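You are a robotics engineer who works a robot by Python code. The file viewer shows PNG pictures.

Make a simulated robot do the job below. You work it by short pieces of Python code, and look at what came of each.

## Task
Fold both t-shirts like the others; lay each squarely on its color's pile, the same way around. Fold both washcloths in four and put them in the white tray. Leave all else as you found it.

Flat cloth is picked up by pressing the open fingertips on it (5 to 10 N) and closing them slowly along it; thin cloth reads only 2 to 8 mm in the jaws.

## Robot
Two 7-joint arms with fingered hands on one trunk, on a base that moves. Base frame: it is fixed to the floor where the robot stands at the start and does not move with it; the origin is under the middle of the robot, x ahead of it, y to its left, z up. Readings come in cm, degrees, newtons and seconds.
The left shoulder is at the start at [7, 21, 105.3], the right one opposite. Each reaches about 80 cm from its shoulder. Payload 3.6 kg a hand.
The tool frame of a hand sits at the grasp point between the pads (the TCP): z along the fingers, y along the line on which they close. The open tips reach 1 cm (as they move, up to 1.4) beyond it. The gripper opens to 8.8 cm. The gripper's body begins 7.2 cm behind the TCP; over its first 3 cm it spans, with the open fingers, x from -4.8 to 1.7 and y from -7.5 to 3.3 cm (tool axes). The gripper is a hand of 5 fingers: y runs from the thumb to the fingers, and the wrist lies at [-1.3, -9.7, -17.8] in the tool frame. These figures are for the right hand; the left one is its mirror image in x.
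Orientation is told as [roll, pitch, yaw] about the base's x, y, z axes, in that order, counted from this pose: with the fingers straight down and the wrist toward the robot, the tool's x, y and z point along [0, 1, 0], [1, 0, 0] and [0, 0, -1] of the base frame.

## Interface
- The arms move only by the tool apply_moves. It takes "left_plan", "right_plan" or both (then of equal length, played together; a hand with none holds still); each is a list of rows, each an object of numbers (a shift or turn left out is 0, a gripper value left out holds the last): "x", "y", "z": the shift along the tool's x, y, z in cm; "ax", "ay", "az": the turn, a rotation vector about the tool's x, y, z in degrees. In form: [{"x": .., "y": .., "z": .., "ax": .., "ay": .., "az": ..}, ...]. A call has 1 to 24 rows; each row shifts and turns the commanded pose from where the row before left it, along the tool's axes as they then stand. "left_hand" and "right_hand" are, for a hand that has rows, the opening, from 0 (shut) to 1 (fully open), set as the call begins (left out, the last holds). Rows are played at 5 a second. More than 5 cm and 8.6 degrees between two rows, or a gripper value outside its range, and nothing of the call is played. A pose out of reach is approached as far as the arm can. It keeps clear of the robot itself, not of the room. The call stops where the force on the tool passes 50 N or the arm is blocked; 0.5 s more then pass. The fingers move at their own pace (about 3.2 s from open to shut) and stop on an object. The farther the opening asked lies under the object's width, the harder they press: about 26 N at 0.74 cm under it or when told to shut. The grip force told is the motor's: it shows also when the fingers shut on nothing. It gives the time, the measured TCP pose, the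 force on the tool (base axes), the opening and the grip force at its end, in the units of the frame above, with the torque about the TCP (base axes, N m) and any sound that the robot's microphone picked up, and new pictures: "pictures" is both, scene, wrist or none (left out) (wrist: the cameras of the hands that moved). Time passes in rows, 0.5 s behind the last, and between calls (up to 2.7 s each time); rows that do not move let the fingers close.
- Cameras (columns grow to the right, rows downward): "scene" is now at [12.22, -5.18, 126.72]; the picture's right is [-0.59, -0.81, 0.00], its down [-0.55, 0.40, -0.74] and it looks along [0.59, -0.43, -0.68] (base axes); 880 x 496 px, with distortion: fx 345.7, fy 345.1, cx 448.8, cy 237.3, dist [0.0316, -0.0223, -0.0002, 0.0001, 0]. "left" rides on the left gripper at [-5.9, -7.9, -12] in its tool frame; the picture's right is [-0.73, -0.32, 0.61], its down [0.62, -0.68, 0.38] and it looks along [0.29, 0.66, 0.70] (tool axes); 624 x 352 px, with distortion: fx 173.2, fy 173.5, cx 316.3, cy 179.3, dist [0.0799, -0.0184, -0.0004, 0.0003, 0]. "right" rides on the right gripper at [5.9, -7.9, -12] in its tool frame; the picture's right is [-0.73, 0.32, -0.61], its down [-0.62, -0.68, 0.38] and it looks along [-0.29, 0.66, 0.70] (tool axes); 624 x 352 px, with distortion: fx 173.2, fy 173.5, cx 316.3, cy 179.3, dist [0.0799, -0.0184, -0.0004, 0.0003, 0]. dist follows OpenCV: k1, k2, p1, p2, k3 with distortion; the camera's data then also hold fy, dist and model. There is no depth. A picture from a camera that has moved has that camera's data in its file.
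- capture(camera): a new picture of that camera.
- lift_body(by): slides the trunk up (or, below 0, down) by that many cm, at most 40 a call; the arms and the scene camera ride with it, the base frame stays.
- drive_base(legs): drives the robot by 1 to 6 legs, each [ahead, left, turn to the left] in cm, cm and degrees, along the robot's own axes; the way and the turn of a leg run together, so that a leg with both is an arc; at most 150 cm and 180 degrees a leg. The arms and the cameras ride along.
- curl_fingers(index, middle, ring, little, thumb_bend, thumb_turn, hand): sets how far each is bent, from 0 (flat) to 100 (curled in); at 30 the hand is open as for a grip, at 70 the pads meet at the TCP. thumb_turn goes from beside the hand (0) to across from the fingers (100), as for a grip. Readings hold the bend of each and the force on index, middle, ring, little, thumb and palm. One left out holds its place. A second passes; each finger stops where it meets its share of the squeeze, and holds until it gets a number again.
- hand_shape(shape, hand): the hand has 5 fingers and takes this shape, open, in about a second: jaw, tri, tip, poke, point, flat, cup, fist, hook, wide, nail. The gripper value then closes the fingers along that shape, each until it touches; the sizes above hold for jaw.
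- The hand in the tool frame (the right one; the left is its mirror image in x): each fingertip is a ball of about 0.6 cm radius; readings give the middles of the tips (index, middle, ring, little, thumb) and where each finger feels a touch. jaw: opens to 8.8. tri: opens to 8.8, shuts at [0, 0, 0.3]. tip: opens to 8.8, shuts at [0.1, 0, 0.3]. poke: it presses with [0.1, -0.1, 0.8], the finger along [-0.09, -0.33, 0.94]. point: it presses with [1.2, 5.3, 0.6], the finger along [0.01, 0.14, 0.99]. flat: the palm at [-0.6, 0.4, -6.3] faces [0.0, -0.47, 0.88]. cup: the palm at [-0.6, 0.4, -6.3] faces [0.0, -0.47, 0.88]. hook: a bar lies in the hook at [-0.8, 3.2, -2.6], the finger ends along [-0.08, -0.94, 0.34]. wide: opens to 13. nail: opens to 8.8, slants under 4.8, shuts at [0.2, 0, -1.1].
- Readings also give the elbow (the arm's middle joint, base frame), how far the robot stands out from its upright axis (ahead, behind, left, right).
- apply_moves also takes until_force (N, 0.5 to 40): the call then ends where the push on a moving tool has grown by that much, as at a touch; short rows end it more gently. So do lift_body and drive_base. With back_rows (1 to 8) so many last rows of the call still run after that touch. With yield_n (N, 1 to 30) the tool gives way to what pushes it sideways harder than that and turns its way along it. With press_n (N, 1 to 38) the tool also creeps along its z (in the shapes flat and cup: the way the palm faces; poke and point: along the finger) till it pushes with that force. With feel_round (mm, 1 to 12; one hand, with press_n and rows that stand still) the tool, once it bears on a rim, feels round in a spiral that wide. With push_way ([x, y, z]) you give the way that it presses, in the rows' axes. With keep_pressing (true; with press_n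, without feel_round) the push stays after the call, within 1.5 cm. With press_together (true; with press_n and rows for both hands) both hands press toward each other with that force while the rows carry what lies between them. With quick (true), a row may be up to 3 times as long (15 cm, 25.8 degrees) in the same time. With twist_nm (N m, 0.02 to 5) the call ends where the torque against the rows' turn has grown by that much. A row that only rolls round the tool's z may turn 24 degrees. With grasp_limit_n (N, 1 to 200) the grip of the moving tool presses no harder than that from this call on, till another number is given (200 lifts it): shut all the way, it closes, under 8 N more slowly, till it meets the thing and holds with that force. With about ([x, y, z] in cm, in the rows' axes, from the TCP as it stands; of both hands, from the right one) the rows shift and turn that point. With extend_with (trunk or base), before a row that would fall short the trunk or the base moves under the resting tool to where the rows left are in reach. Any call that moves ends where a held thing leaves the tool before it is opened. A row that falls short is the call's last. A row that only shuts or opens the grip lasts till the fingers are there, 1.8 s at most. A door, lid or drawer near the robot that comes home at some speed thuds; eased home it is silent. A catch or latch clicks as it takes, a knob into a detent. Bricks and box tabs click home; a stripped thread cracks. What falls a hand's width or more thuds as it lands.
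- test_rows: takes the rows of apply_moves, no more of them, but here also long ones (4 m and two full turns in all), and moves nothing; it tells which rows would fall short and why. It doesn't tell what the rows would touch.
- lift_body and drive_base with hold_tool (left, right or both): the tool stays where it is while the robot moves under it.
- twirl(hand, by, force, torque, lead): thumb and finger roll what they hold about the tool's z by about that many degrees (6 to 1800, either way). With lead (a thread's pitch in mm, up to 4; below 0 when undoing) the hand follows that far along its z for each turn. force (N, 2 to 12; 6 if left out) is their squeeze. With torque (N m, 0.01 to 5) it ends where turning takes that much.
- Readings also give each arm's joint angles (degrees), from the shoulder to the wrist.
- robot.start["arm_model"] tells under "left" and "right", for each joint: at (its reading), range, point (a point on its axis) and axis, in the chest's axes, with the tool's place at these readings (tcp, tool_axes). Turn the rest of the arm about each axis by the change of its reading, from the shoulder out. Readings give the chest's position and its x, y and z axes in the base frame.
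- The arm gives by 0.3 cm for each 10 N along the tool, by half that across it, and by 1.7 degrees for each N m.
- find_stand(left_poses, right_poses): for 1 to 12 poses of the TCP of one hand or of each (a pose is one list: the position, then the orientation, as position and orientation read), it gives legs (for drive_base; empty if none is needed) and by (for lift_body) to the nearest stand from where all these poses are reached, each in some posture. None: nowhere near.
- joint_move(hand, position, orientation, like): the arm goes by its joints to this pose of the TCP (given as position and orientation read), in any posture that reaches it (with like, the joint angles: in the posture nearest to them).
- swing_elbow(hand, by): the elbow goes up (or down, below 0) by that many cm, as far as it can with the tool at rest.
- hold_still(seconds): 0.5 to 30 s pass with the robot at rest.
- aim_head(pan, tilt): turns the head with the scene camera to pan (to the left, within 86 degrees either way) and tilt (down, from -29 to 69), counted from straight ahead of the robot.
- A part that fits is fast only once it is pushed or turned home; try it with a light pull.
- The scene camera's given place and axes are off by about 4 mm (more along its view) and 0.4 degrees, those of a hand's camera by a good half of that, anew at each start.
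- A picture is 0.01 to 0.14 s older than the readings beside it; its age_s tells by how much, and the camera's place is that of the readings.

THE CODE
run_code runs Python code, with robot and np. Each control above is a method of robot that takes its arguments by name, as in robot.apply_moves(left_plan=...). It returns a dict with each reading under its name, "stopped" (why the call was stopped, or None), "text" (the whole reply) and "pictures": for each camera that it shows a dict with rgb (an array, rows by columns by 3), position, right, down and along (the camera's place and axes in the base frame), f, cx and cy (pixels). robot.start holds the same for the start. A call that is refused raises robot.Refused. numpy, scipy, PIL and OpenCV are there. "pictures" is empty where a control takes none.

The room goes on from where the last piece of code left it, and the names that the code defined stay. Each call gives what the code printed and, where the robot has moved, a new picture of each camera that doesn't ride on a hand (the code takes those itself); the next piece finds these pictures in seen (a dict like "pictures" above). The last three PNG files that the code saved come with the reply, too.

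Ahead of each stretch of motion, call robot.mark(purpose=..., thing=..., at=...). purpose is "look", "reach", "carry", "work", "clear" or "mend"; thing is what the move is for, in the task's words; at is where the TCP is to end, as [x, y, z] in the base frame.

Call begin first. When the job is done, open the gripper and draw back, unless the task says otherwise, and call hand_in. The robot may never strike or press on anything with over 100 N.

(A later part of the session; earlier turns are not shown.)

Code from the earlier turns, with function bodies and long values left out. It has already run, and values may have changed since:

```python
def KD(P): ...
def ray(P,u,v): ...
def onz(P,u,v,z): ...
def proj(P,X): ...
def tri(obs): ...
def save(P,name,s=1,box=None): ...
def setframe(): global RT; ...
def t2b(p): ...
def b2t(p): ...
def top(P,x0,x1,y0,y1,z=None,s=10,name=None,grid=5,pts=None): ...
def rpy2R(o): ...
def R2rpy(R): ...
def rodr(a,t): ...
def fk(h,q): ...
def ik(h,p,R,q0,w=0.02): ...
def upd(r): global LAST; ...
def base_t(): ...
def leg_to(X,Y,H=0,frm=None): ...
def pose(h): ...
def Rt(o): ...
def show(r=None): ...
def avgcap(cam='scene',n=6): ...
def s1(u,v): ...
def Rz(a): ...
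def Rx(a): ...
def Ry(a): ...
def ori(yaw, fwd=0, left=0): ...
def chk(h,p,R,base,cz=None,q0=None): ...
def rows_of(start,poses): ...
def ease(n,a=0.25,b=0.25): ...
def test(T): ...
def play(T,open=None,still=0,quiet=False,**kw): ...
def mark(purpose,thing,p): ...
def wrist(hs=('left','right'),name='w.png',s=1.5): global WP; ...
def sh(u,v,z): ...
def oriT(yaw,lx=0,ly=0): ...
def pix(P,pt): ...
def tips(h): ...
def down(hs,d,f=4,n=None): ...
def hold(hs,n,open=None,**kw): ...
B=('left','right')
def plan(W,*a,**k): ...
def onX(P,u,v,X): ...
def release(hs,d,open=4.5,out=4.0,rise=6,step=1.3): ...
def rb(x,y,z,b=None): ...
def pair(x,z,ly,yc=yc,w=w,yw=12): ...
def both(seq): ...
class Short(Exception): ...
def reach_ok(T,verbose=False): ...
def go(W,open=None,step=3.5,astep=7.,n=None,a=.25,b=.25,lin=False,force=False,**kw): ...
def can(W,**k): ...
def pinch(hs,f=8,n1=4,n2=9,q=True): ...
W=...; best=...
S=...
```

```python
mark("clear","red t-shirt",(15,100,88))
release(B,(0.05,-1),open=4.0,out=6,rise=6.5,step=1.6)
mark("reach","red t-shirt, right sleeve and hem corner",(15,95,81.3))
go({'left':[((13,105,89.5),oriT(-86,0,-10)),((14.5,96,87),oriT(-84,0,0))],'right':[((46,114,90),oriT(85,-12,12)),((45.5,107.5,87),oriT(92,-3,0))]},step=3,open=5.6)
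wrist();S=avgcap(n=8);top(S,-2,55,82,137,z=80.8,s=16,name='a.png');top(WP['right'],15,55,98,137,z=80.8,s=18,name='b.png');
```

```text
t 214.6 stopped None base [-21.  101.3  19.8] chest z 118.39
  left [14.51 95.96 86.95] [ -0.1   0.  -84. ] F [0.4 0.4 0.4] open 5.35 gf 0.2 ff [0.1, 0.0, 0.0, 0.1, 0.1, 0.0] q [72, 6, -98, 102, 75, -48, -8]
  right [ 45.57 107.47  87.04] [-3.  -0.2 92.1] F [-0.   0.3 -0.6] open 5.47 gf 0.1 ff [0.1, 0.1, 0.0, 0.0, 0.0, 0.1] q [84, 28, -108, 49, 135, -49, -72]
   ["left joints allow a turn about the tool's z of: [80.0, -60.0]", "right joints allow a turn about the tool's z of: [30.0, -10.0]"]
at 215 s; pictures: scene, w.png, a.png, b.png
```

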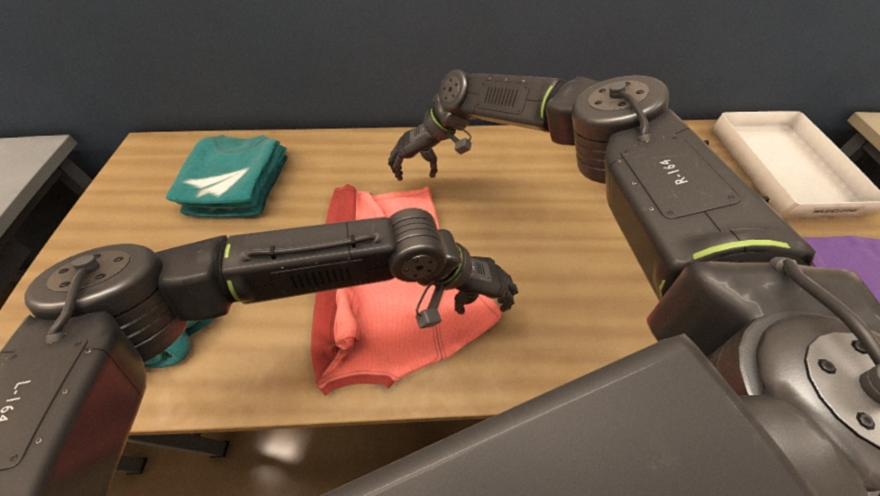

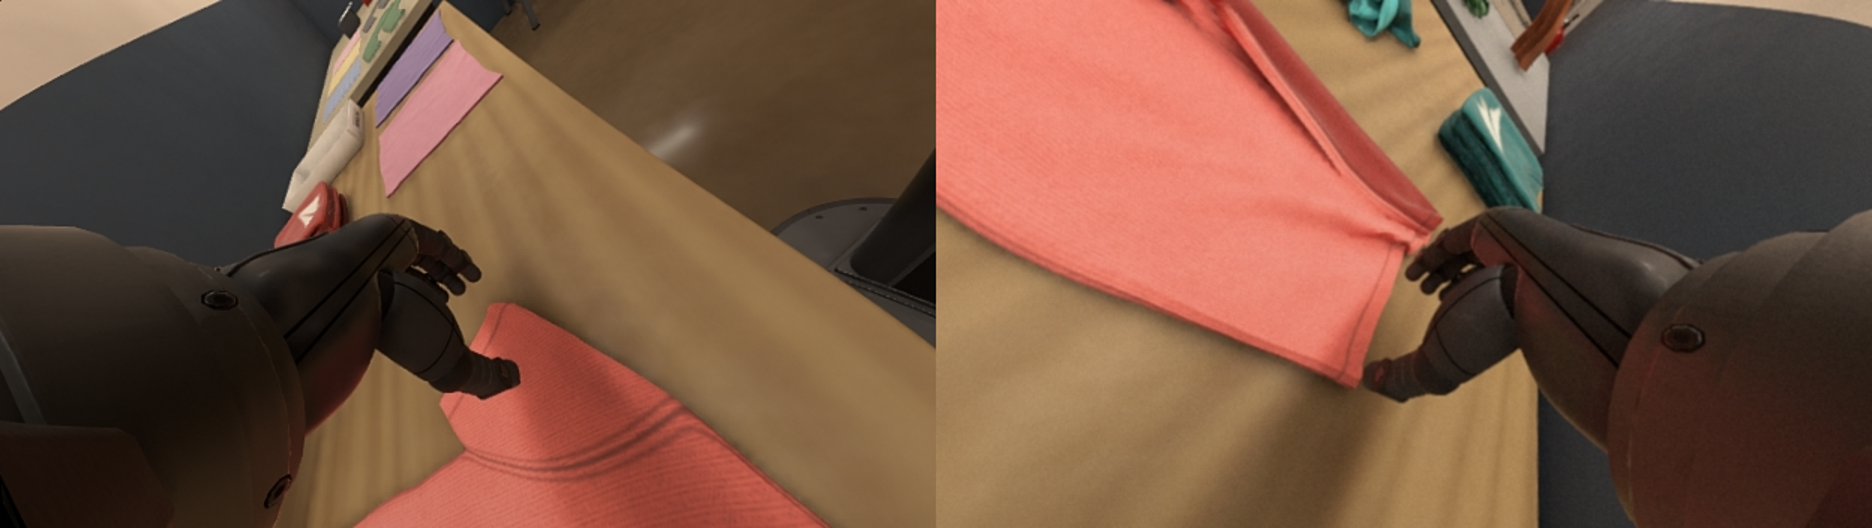

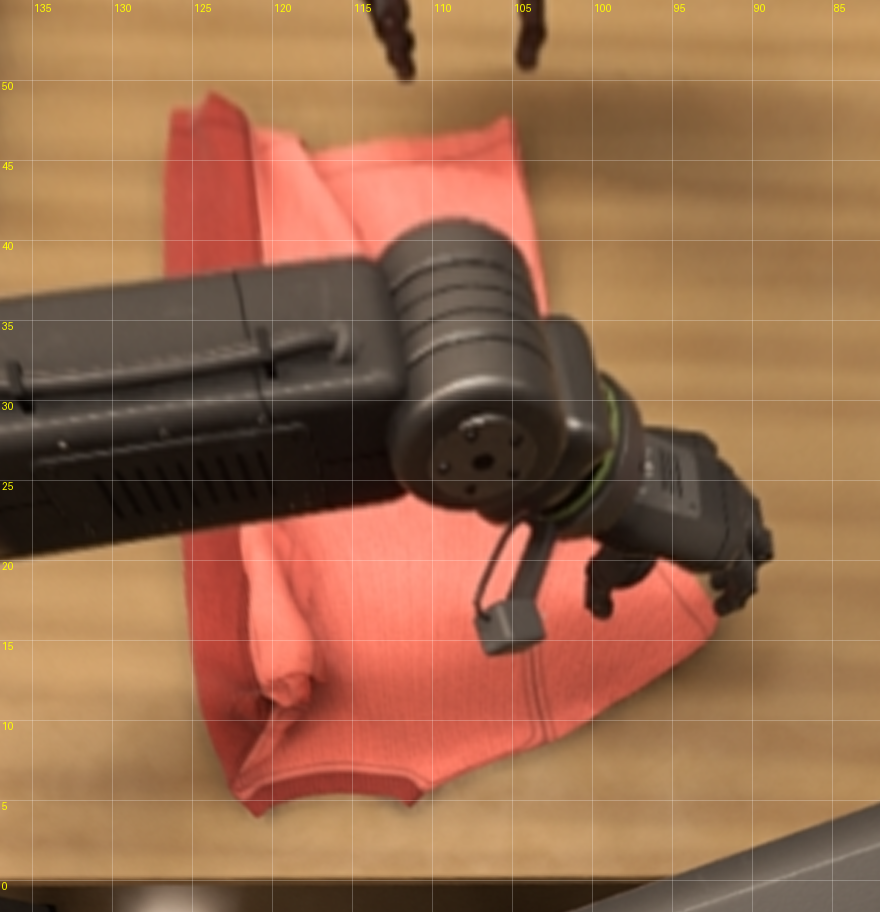

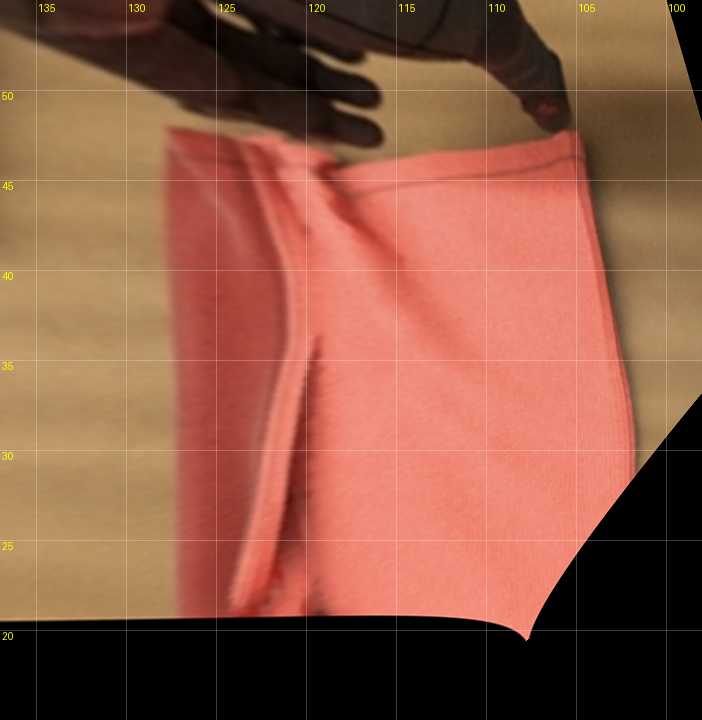

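```python
go({'left':[((15.4,94.9,81.6),oriT(-85))],'right':[((45.0,106.9,81.6),oriT(93,-3,0))]},step=2.2,open=5.4,quiet=True)
mark("work","red t-shirt, fold right side in",(15,114,82.6))
pinch(B,f=8)
wrist();S=avgcap(n=8);top(S,-2,55,82,137,z=80.8,s=16,name='a.png');top(WP['right'],15,55,98,137,z=80.8,s=18,name='b.png');
```

```text
t 223.0 stopped None base [-21.  101.3  19.8] chest z 118.4
  left [15.36 94.9  81.04] [  0.3   0.1 -84.9] F [-1.2  1.9  8.3] open 0.0 gf 25.8 ff [0.0, 0.2, 0.1, 0.0, 0.0, 0.0] q [66, 3, -101, 92, 74, -44, -16]
  right [ 45.06 107.03  81.19] [-3.  -0.2 92.7] F [1.8 0.4 9.1] open 0.0 gf 26.0 ff [0.0, 0.0, 0.0, 0.0, 0.0, 0.1] q [75, 24, -103, 40, 135, -50, -79]
   ["left joints allow a turn about the tool's z of: [70.0, -70.0]", "right joints allow a turn about the tool's z of: [30.0, -10.0]"]
   left tips [[-0.52, -0.09, 0.18], [0.9, -0.11, 0.33], [2.37, -0.05, 0.04], [3.58, 0.06, -1.02], [0.16, -1.13, 0.2]]
   right tips [[0.58, 0.88, 0.38], [-0.85, 0.54, 0.48], [-2.34, -0.14, 0.06], [-3.64, 3.14, -1.01], [0.34, -0.32, 0.33]]
at 223 s; pictures: scene, w.png, a.png, b.png
```

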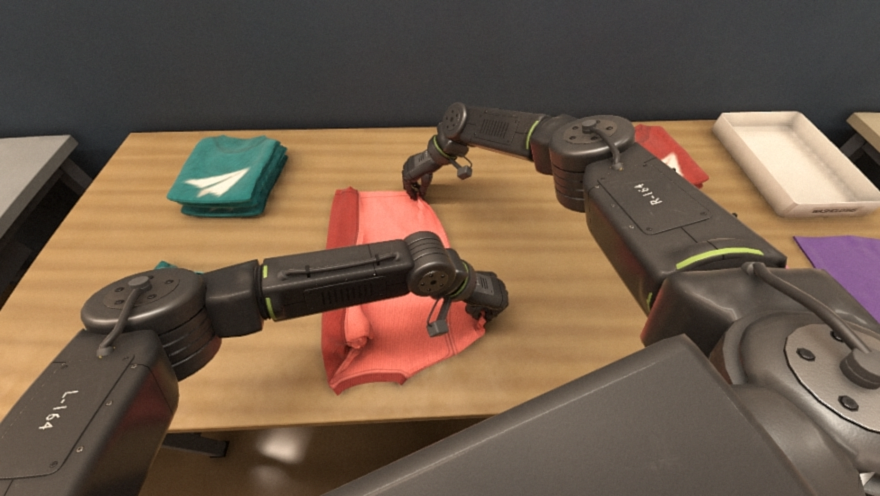

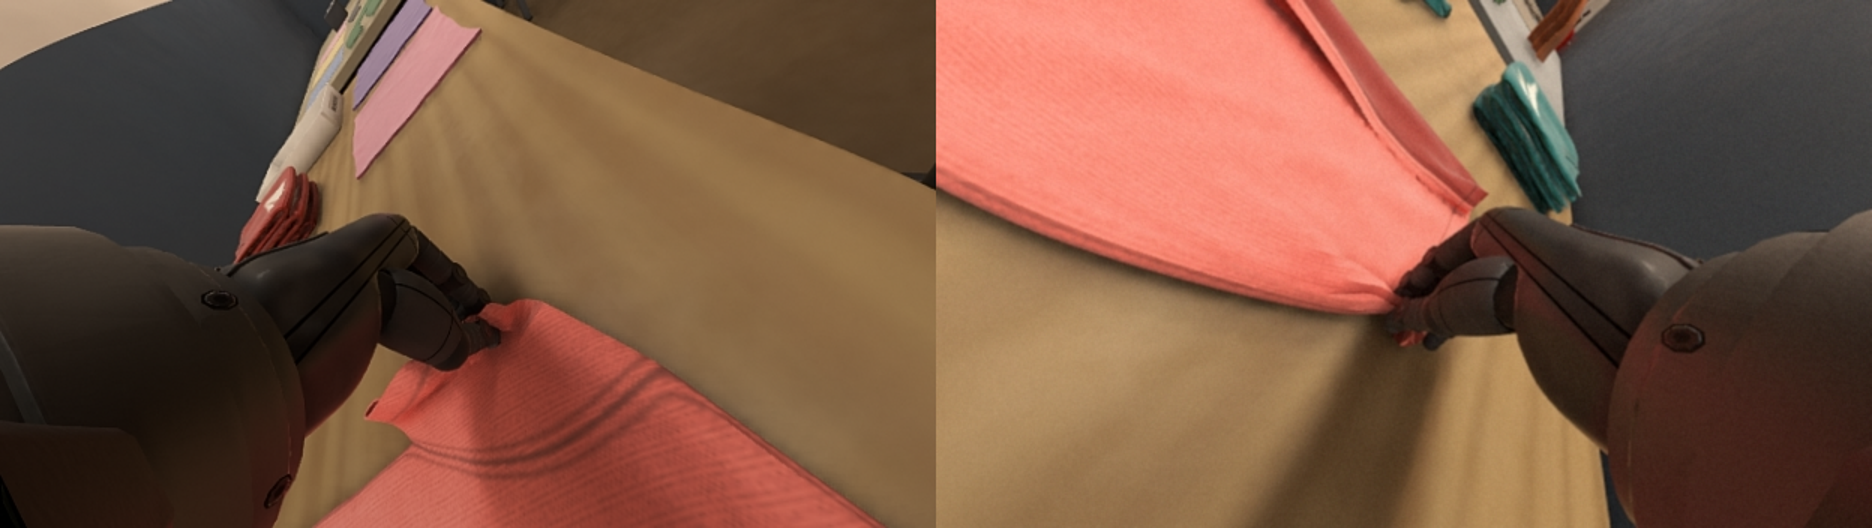

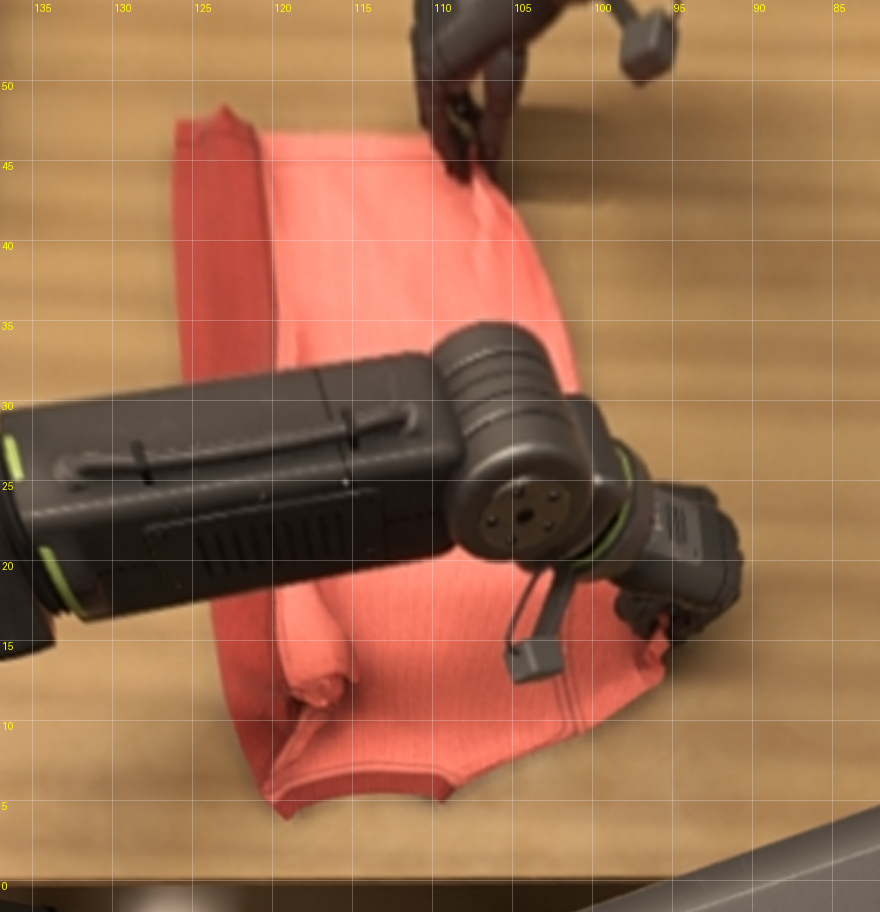

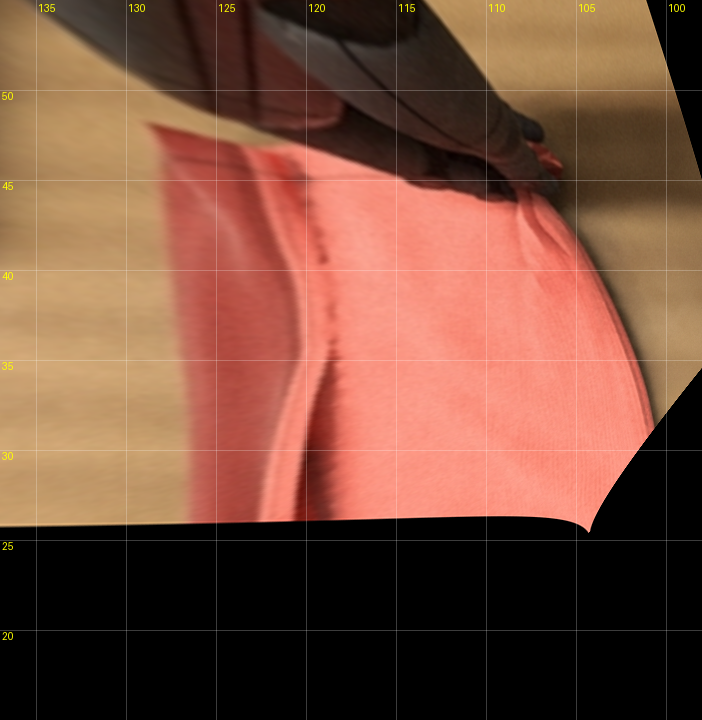

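```python
W={'left':[((15.2,97,85.5),oriT(-85,0,3)),((14.7,105,89.3),oriT(-85,0,15)),((14.1,112.5,87.3),oriT(-85,0,28)),((13.9,116,84.0),oriT(-85,0,33))],
   'right':[((45.1,107,83),oriT(93,-4,-2)),((45.2,108,84.6),oriT(93,-6,-8)),((45.1,109.5,84.0),oriT(93,-8,-15)),((45.0,110.3,82.4),oriT(93,-10,-20))]}
go(W,step=2,astep=5);wrist();S=avgcap(n=8);top(S,-2,55,82,137,z=80.8,s=16,name='a.png');top(WP['right'],15,55,98,137,z=80.8,s=18,name='b.png');
```

```text
t 227.3 stopped None base [-21.  101.3  19.8] chest z 118.36
  left [ 13.94 116.11  83.63] [ -0.2 -33.  -84.9] F [2.2 1.  1.2] open 0.0 gf 26.0 ff [0.0, 0.0, 0.0, 0.0, 0.1, 0.0] q [42, 43, -72, 96, 128, -52, -89]
  right [ 44.89 110.28  81.93] [-10.5  19.7  89.7] F [-0.4 -0.2 -0.5] open 0.0 gf 25.9 ff [0.0, 0.0, 0.0, 0.1, 0.0, 0.1] q [84, 14, -119, 44, 116, -46, -52]
   ["left joints allow a turn about the tool's z of: [120.0, -40.0]", "right joints allow a turn about the tool's z of: [20.0, -10.0]"]
at 228 s; pictures: scene, w.png, a.png, b.png
```

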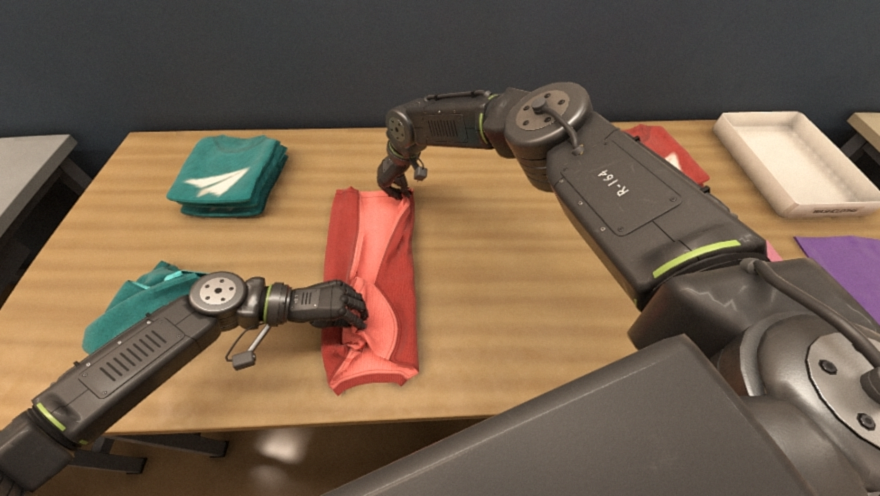

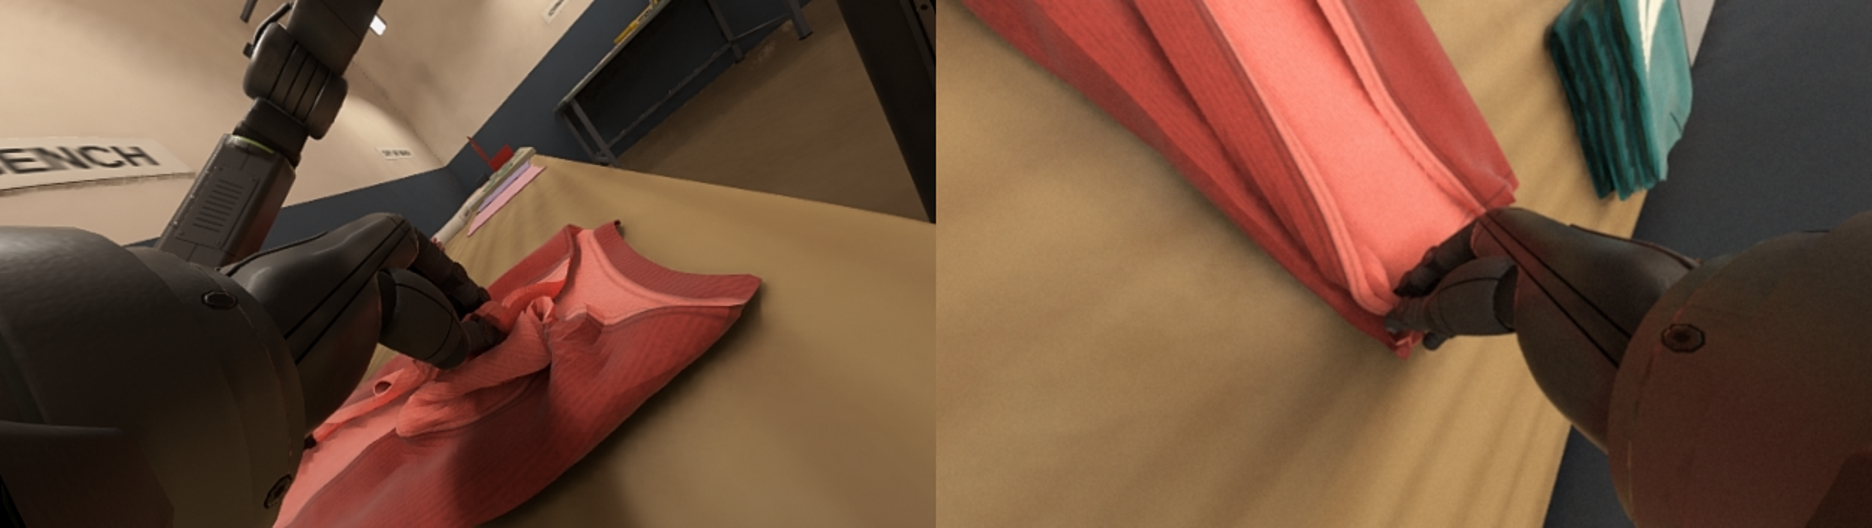

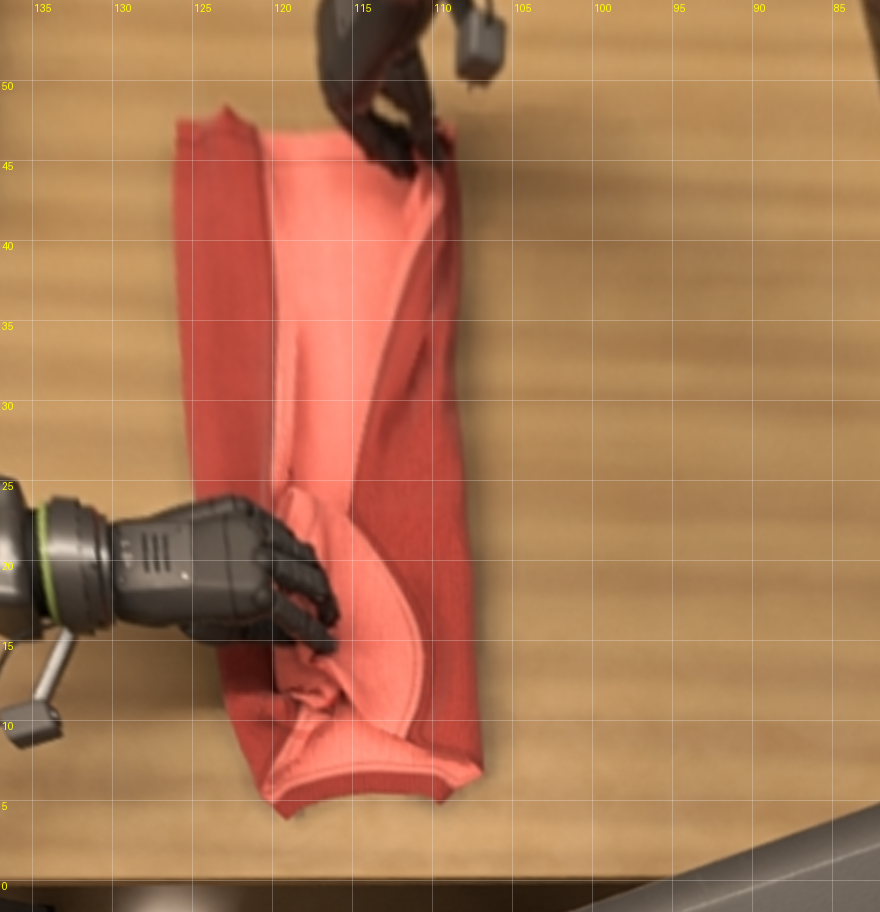

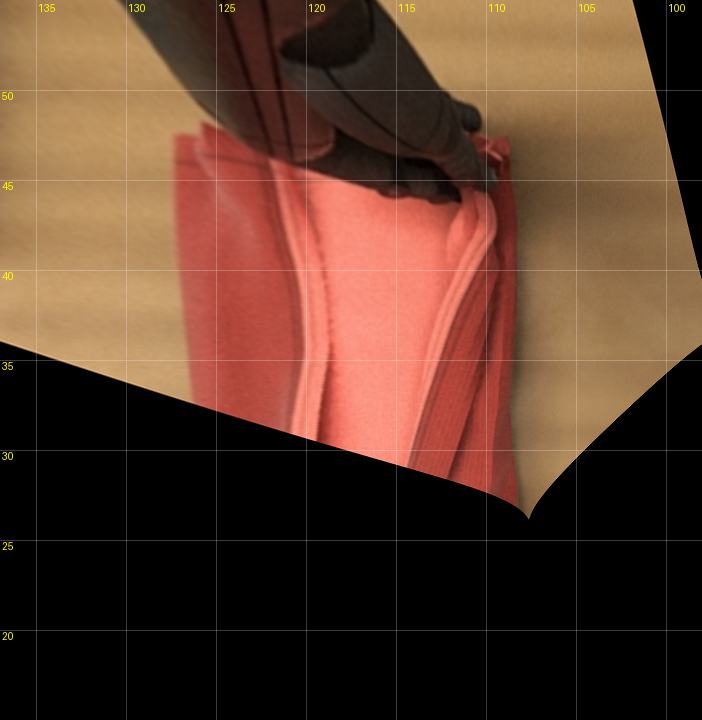

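```python
mark("clear","red t-shirt",(44,118,88))
pl,pr=pose('left')[0],pose('right')[0]
go({'left':[pl+[0,.8,.1],pl+[0,3,.8],pl+[0,4.5,2.8],pl+[0,5,6.5]],'right':[pr+[0,1.2,0],pr+[0,4,.3],pr+[0,6.5,1.8],pr+[0,6.5,6.5]]},open=3.6,step=1.5,a=.5,b=.1,quiet=True)
mark("reach","red t-shirt, hem corners",(44,118,81.5))
go({'left':[((30,127,93),oriT(-45,0,18)),((43,125,90),oriT(-6,0,8))],'right':[((45,112,91),oriT(55,-4,-5)),((44.5,109.5,90),oriT(18,0,5))]},step=3.2,open=6.0)
wrist();S=avgcap(n=8);top(S,-2,55,92,137,z=81.5,s=16,name='a.png');
```

```text
t 235.9 stopped None base [-21.  101.3  19.8] chest z 118.29
  left [ 43.06 124.97  90.04] [-0.  -8.  -5.9] F [-0.7  0.2  0.4] open 5.74 gf 0.1 ff [0.0, 0.0, 0.0, 0.0, 0.1, 0.0] q [78, 16, -93, 64, 57, -40, 37]
  right [ 44.45 109.47  89.99] [-0.  -4.9 18.1] F [ 0.2  0.5 -0.4] open 5.87 gf 0.0 ff [0.0, 0.1, 0.0, 0.0, 0.1, 0.0] q [97, 30, -122, 86, 50, -46, 84]
   ["left joints allow a turn about the tool's z of: [10.0, -80.0]", "right joints allow a turn about the tool's z of: [80.0, -30.0]"]
at 236 s; pictures: scene, w.png, a.png
```

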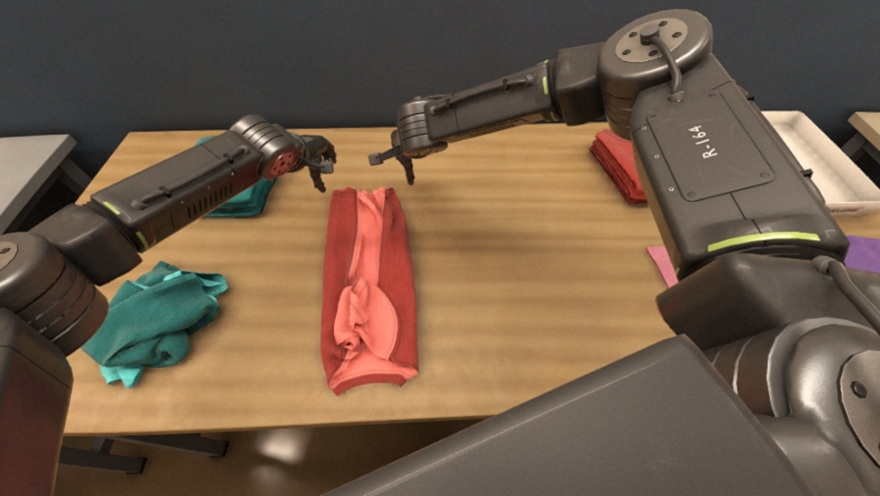

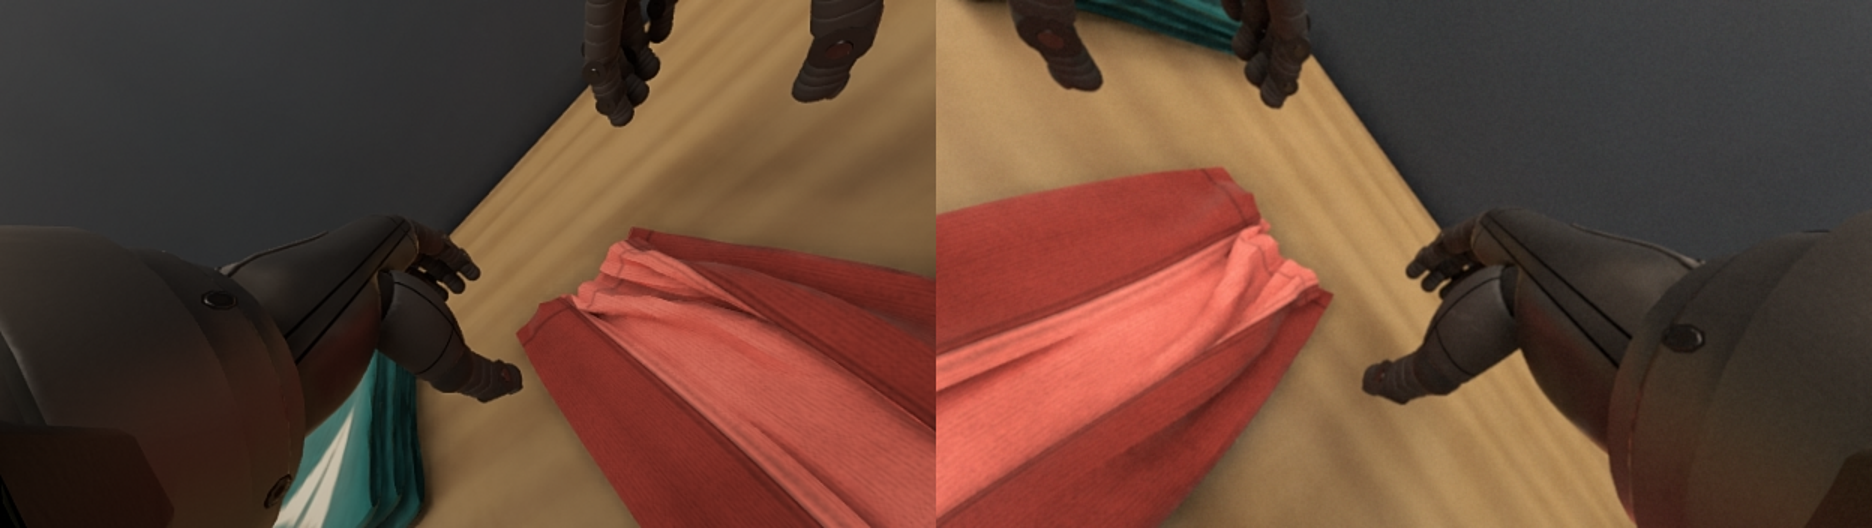

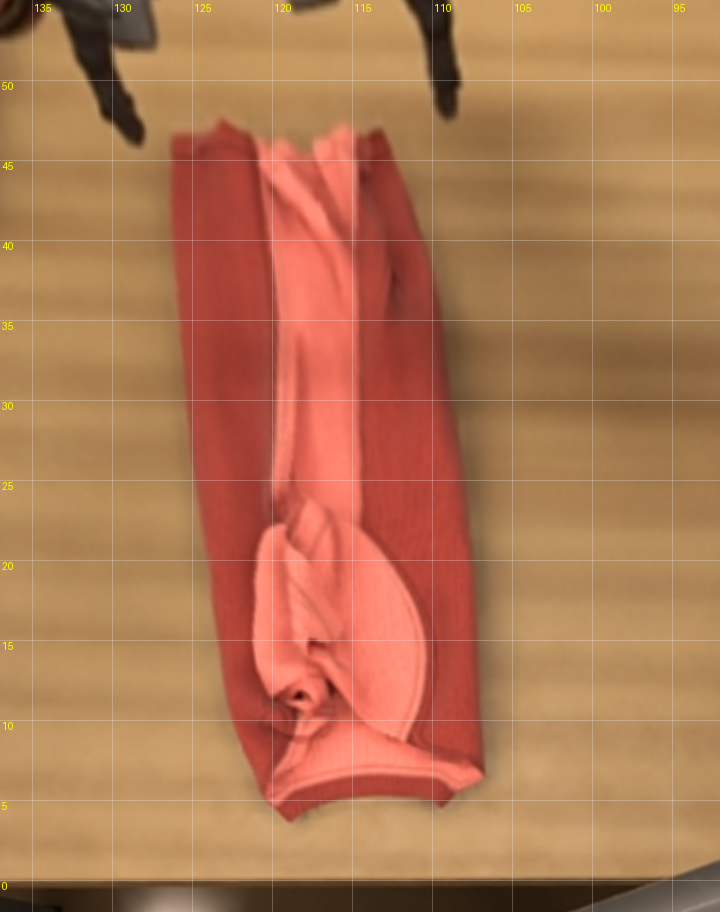

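```python
for yl,yr in ((-15,22),(-18,26),(-20,30)):
    can({'left':[((43.9,123.8,84),oriT(yl)),(43.9,123.8,81.2)],'right':[((44.1,113.4,84),oriT(yr)),(44.1,113.4,81.2)]})
top(WP['left'],30,55,100,135,z=81.3,s=22,name='a.png');top(WP['right'],30,55,100,135,z=81.3,s=22,name='b.png');
```

```text
4 rows: every row is in reach
4 rows: every row is in reach
4 rows: every row is in reach
at 236 s; pictures: scene, a.png, b.png
```

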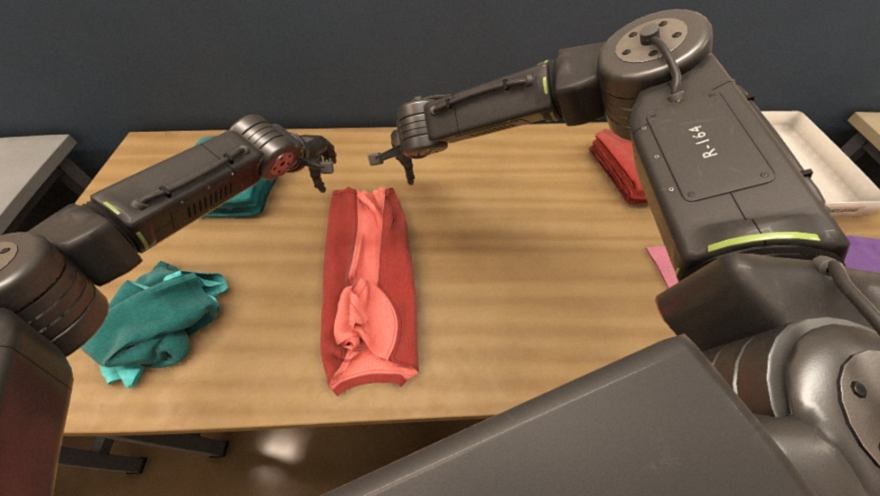

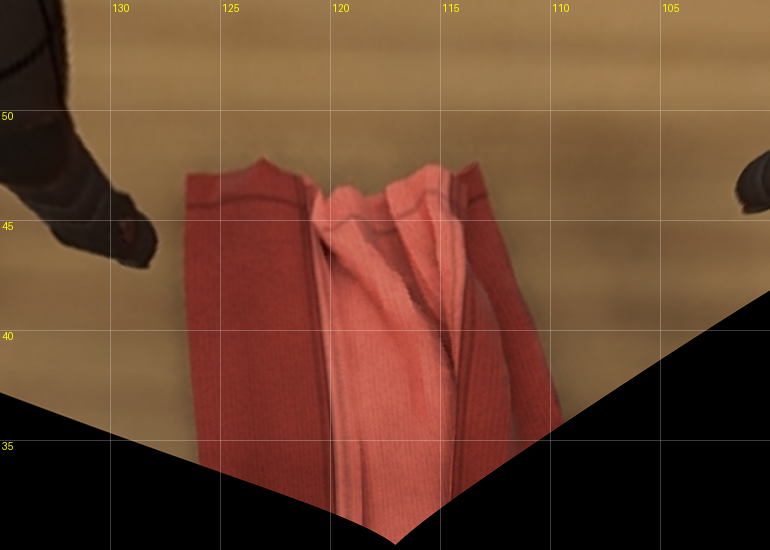

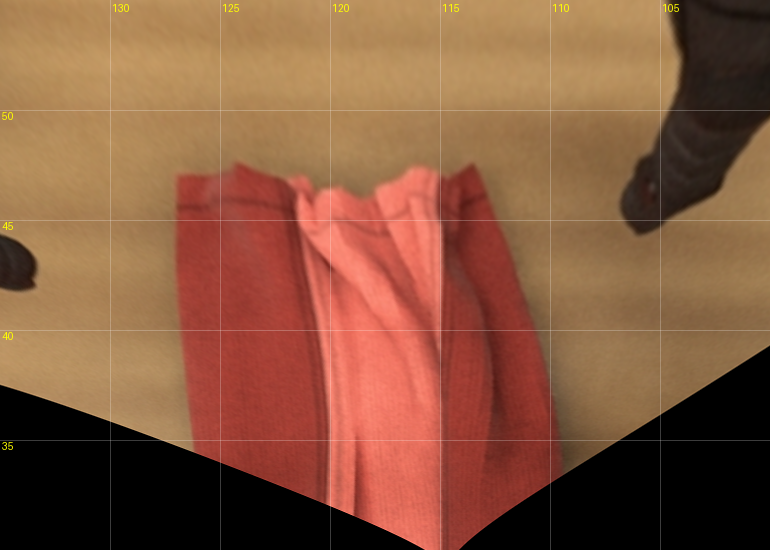

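```python
def halfpath(ly,yr=26,yl=-14):
    return {'left':[((44.7,124,81.5),oriT(-18)),((43,124.2,88),oriT(yl,0,0)),((29,123,98),oriT(yl,0,ly*.4)),((18,122.1,92),oriT(yl,0,ly*.8)),((14,121.8,85),oriT(yl,0,ly)),((8.5,121.4,86),oriT(yl,0,ly)),((11.3,120.3,81.5),oriT(-18,0,0))],
            'right':[((44.7,113.8,81.5),oriT(26)),((44,110.4,88),oriT(yr,0,0)),((30,109.2,98),oriT(yr,0,ly*.4)),((19,108.3,92),oriT(yr,0,ly*.8)),((15,108,85),oriT(yr,0,ly)),((9.5,107.6,86),oriT(yr,0,ly)),((12,108.8,81.5),oriT(yr,0,0))]}
for ly,yr in ((0,26),(20,26),(15,35)):
    can(halfpath(ly,yr))
for base,cz in (((-21,101.3,20),118),((-21,101.3,20),126),((-26,112,4),122),((-28,113,4),118)):
    W=halfpath(20,22);print(base,cz)
    for h in B: print('  ',[chk(h,W[h][i][0],W[h][i][1],base,cz) for i in (0,2,4,5,6)])
```

```text
23 rows: every row is in reach
25 rows: right hand would fall short: row 9, 10, 11 (row 9: joint 3, 6 at its end (1 is at the shoulder); short by 7.0 cm and 4.0 degrees; another posture of the arm reaches the last pose; with extend_with the robot looks for a place from which the rows are in reach)
24 rows: right hand would fall short: row 18, 19 (row 18: joint 3, 6 at its end (1 is at the shoulder); short by 2.2 cm and 1.0 degrees; another posture of the arm reaches the last pose; with extend_with the robot looks for a place from which the rows are in reach)
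(-21, 101.3, 20) 118
   [(0.7, [70, -9, -73, 11, 83, -39, -26]), (0.0, [84, 38, -90, 108, 53, -54, 48]), (0.0, [18, 50, -58, 133, 4, -49, 46]), (0.4, [1, 53, -47, 142, 0, -50, 42]), (0.0, [52, 48, -91, 130, 22, -60, 55])]
   [(0.0, [66, 23, -83, 64, 43, -50, 49]), (0.0, [109, 38, -119, 124, 44, -67, 99]), (0.0, [-24, 3, -34, 137, -35, -63, 26]), (0.0, [-33, 4, -41, 141, -47, -61, 30]), (0.0, [96, 6, -141, 132, 29, -79, 146])]
(-21, 101.3, 20) 126
   [(3.4, [62, -9, -76, 11, 85, -30, -29]), (0.0, [71, 36, -87, 104, 42, -50, 47]), (0.0, [9, 45, -56, 120, -5, -37, 45]), (0.0, [3, 52, -59, 129, -16, -39, 55]), (0.0, [28, 44, -75, 117, 14, -53, 42])]
   [(0.0, [54, 14, -72, 48, 35, -42, 40]), (0.0, [90, 39, -113, 120, 30, -69, 98]), (0.0, [-17, 17, -42, 123, -41, -58, 52]), (0.0, [-29, 13, -42, 128, -51, -55, 50]), (0.0, [-14, 10, -39, 119, -24, -73, 39])]
(-26, 112, 4) 122
   [(1.0, [65, -4, -57, 11, 59, -34, -13]), (0.0, [85, 39, -98, 109, 41, -57, 69]), (0.0, [0, 33, -45, 127, -14, -57, 44]), (0.0, [-11, 33, -44, 136, -21, -58, 43]), (0.0, [46, 41, -92, 123, 10, -69, 72])]
   [(1.1, [65, -7, -63, 11, 59, -33, -6]), (0.0, [85, 38, -98, 108, 41, -57, 69]), (0.0, [-1, 32, -44, 127, -14, -56, 43]), (0.0, [-10, 34, -45, 136, -21, -59, 45]), (0.0, [47, 40, -94, 123, 9, -72, 77])]
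(-28, 113, 4) 118
   [(1.6, [69, -5, -58, 11, 59, -38, -10]), (0.0, [93, 36, -100, 105, 49, -57, 67]), (0.0, [11, 34, -50, 130, -8, -66, 47]), (0.0, [-5, 29, -43, 139, -15, -68, 38]), (0.0, [67, 37, -106, 125, 20, -69, 83])]
   [(1.2, [69, -6, -66, 11, 66, -37, -8]), (0.0, [91, 39, -98, 106, 49, -56, 64]), (0.0, [10, 38, -48, 131, -6, -63, 47]), (0.0, [-8, 32, -38, 141, -12, -64, 37]), (0.0, [65, 42, -105, 127, 18, -70, 84])]
at 236 s; pictures: scene
```

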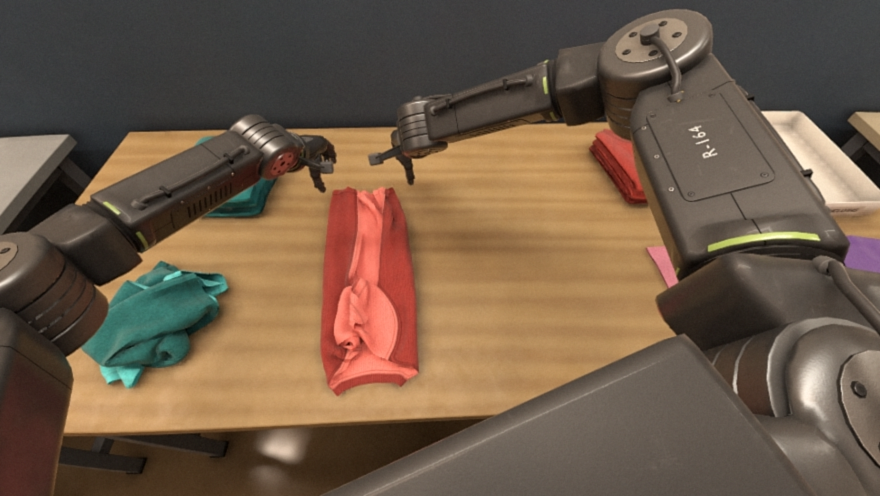

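```python
go({'left':[((44.3,124.0,84),oriT(-17)),(44.4,124.0,81.8)],'right':[((44.6,113.6,84),oriT(26)),(44.7,113.7,81.8)]},step=2.5,open=6.0,quiet=True)
mark("work","red t-shirt, fold in half",(14,115,85))
pinch(B,f=8)
go({'left':[((44.4,124.1,84),oriT(-14)),((43.5,124.2,87),oriT(-10))],'right':[((44.8,112.5,84),oriT(24)),((44.3,110.4,87),oriT(20))]},step=1.8)
wrist();S=avgcap(n=8);top(S,-2,55,92,137,z=81.5,s=16,name='a.png');
```

```text
t 246.0 stopped None base [-21.  101.3  19.8] chest z 118.25
  left [ 44.1  123.8   81.13] [ -0.1  -0.1 -17. ] F [-2.   0.6  8.1] open 0.0 gf 26.2 ff [0.0, 0.0, 0.0, 0.1, 0.1, 0.0] q [70, -10, -79, 10, 89, -38, -27]
  right [ 44.76 113.73  81.01] [-0.  -0.5 25.9] F [ 0.6 -1.5  8.2] open 0.7 gf 26.3 ff [6.8, 0.3, 0.0, 0.0, 0.0, 0.0] q [85, 17, -122, 64, 59, -34, 69]
   ["left joints allow a turn about the tool's z of: [0.0, 0.0]", "right joints allow a turn about the tool's z of: [60.0, -10.0]"]
   left tips [[-0.48, -0.24, 0.16], [0.86, -0.07, 0.32], [2.29, -0.09, 0.06], [3.52, 0.0, -0.98], [0.01, -1.48, 0.22]]
   right tips [[0.74, 1.25, 0.37], [-1.0, 1.06, 0.38], [-2.29, 0.39, 0.1], [-3.58, 0.49, -1.05], [0.32, -0.22, -0.15]]
t 247.5 stopped None base [-21.  101.3  19.8] chest z 118.28
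  left [ 43.38 124.24  86.67] [  0.2   0.  -10.1] F [ 0.3 -2.2  0.4] open 0.0 gf 26.2 ff [0.0, 0.1, 0.0, 0.1, 0.0, 0.0] q [76, 8, -90, 47, 71, -43, 16]
  right [ 44.27 110.5   86.6 ] [ 0.2  0.4 20.3] F [-0.3  1.8 -1. ] open 0.67 gf 25.8 ff [0.0, 0.0, 0.0, 0.1, 0.0, 0.0] q [93, 26, -121, 78, 58, -43, 75]
   ["left joints allow a turn about the tool's z of: [20.0, -60.0]", "right joints allow a turn about the tool's z of: [80.0, -20.0]"]
at 248 s; pictures: scene, w.png, a.png
```

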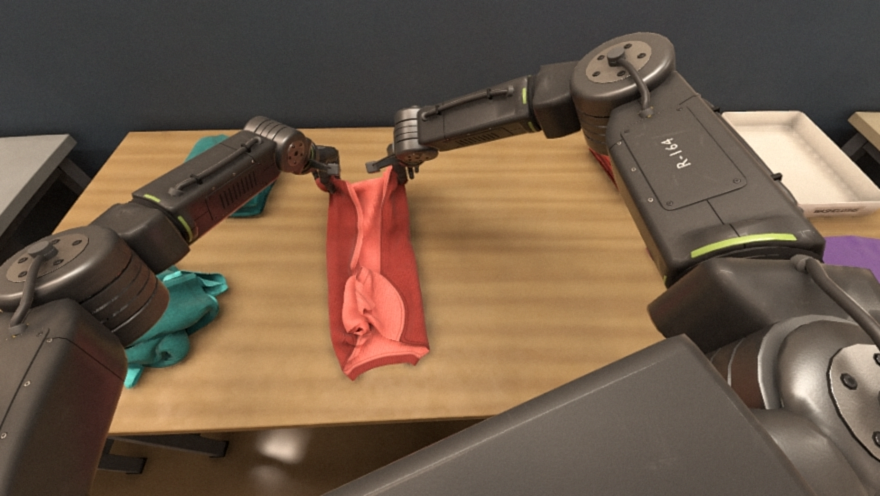

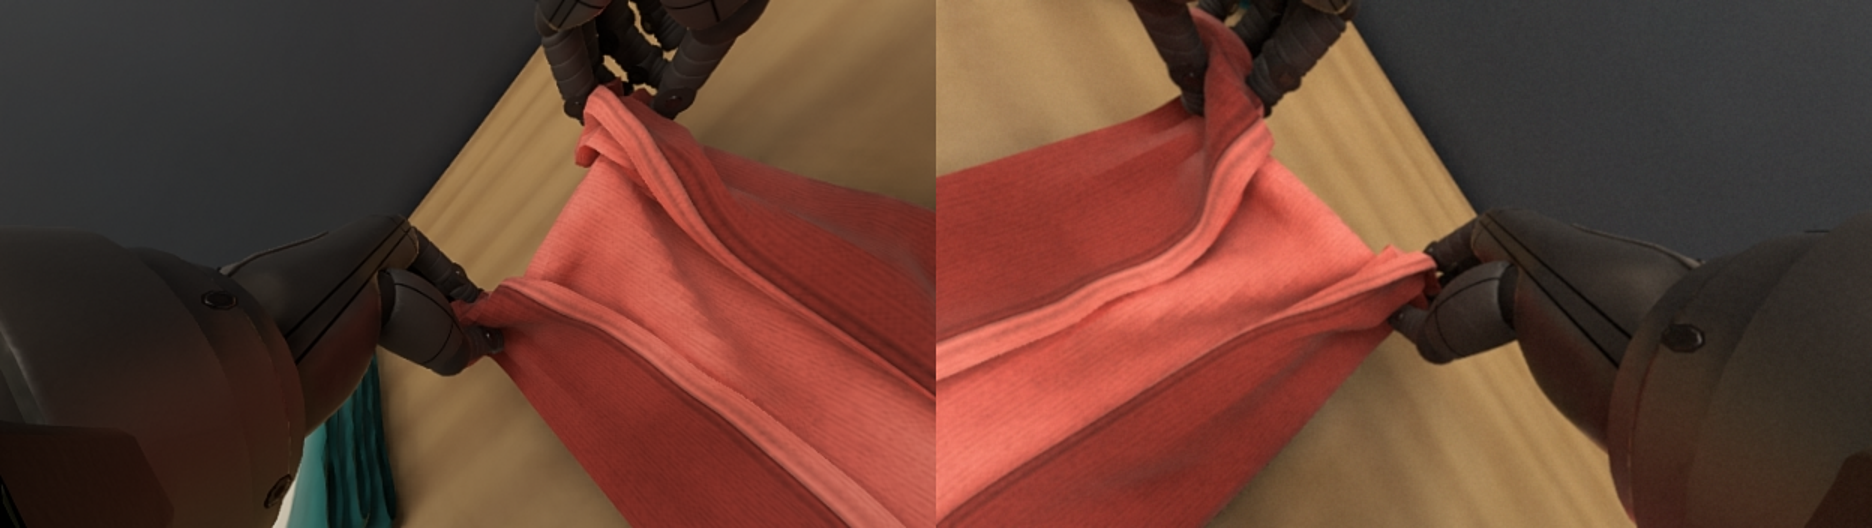

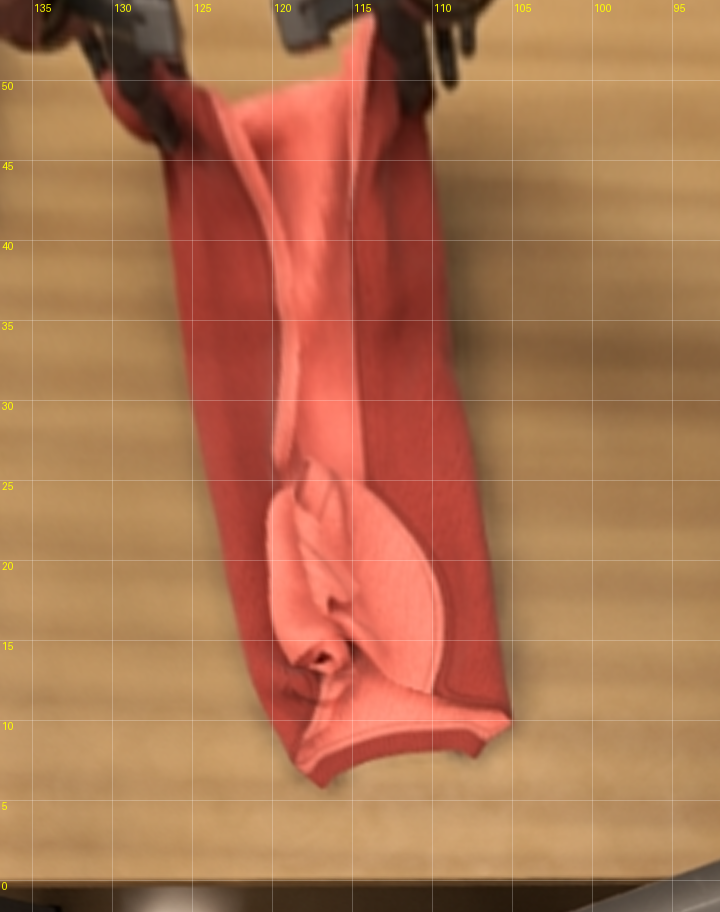

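```python
go({'left':[((38,123.6,93),oriT(-9)),((27,122.5,96.5),oriT(-7)),((17,121.2,91),oriT(-6)),((12.9,120.5,84.6),oriT(-6))],
    'right':[((39.3,110.1,93),oriT(21)),((28.8,109.1,96.5),oriT(23)),((19.1,107.8,91),oriT(25)),((15.1,107.1,84.3),oriT(25))]},step=2.6)
wrist();S=avgcap(n=8);top(S,-2,45,92,137,z=82,s=16,name='a.png');
```

```text
t 252.4 stopped None base [-21.  101.3  19.8] chest z 118.29
  left [ 12.91 120.58  84.56] [-0.1 -0.2 -6.1] F [ 0.7 -1.7  0.1] open 0.0 gf 25.7 ff [0.0, 0.1, 0.1, 0.0, 0.0, 0.0] q [69, 45, -104, 132, 22, -68, 77]
  right [ 15.07 107.15  84.27] [-0.3  0.1 24.7] F [-0.7  1.4 -0.2] open 0.67 gf 25.7 ff [0.1, 0.1, 0.1, 0.0, 0.0, 0.1] q [92, 24, -132, 135, 26, -80, 125]
   ["left joints allow a turn about the tool's z of: [50.0, -20.0]", "right joints allow a turn about the tool's z of: [50.0, -70.0]"]
at 253 s; pictures: scene, w.png, a.png
```

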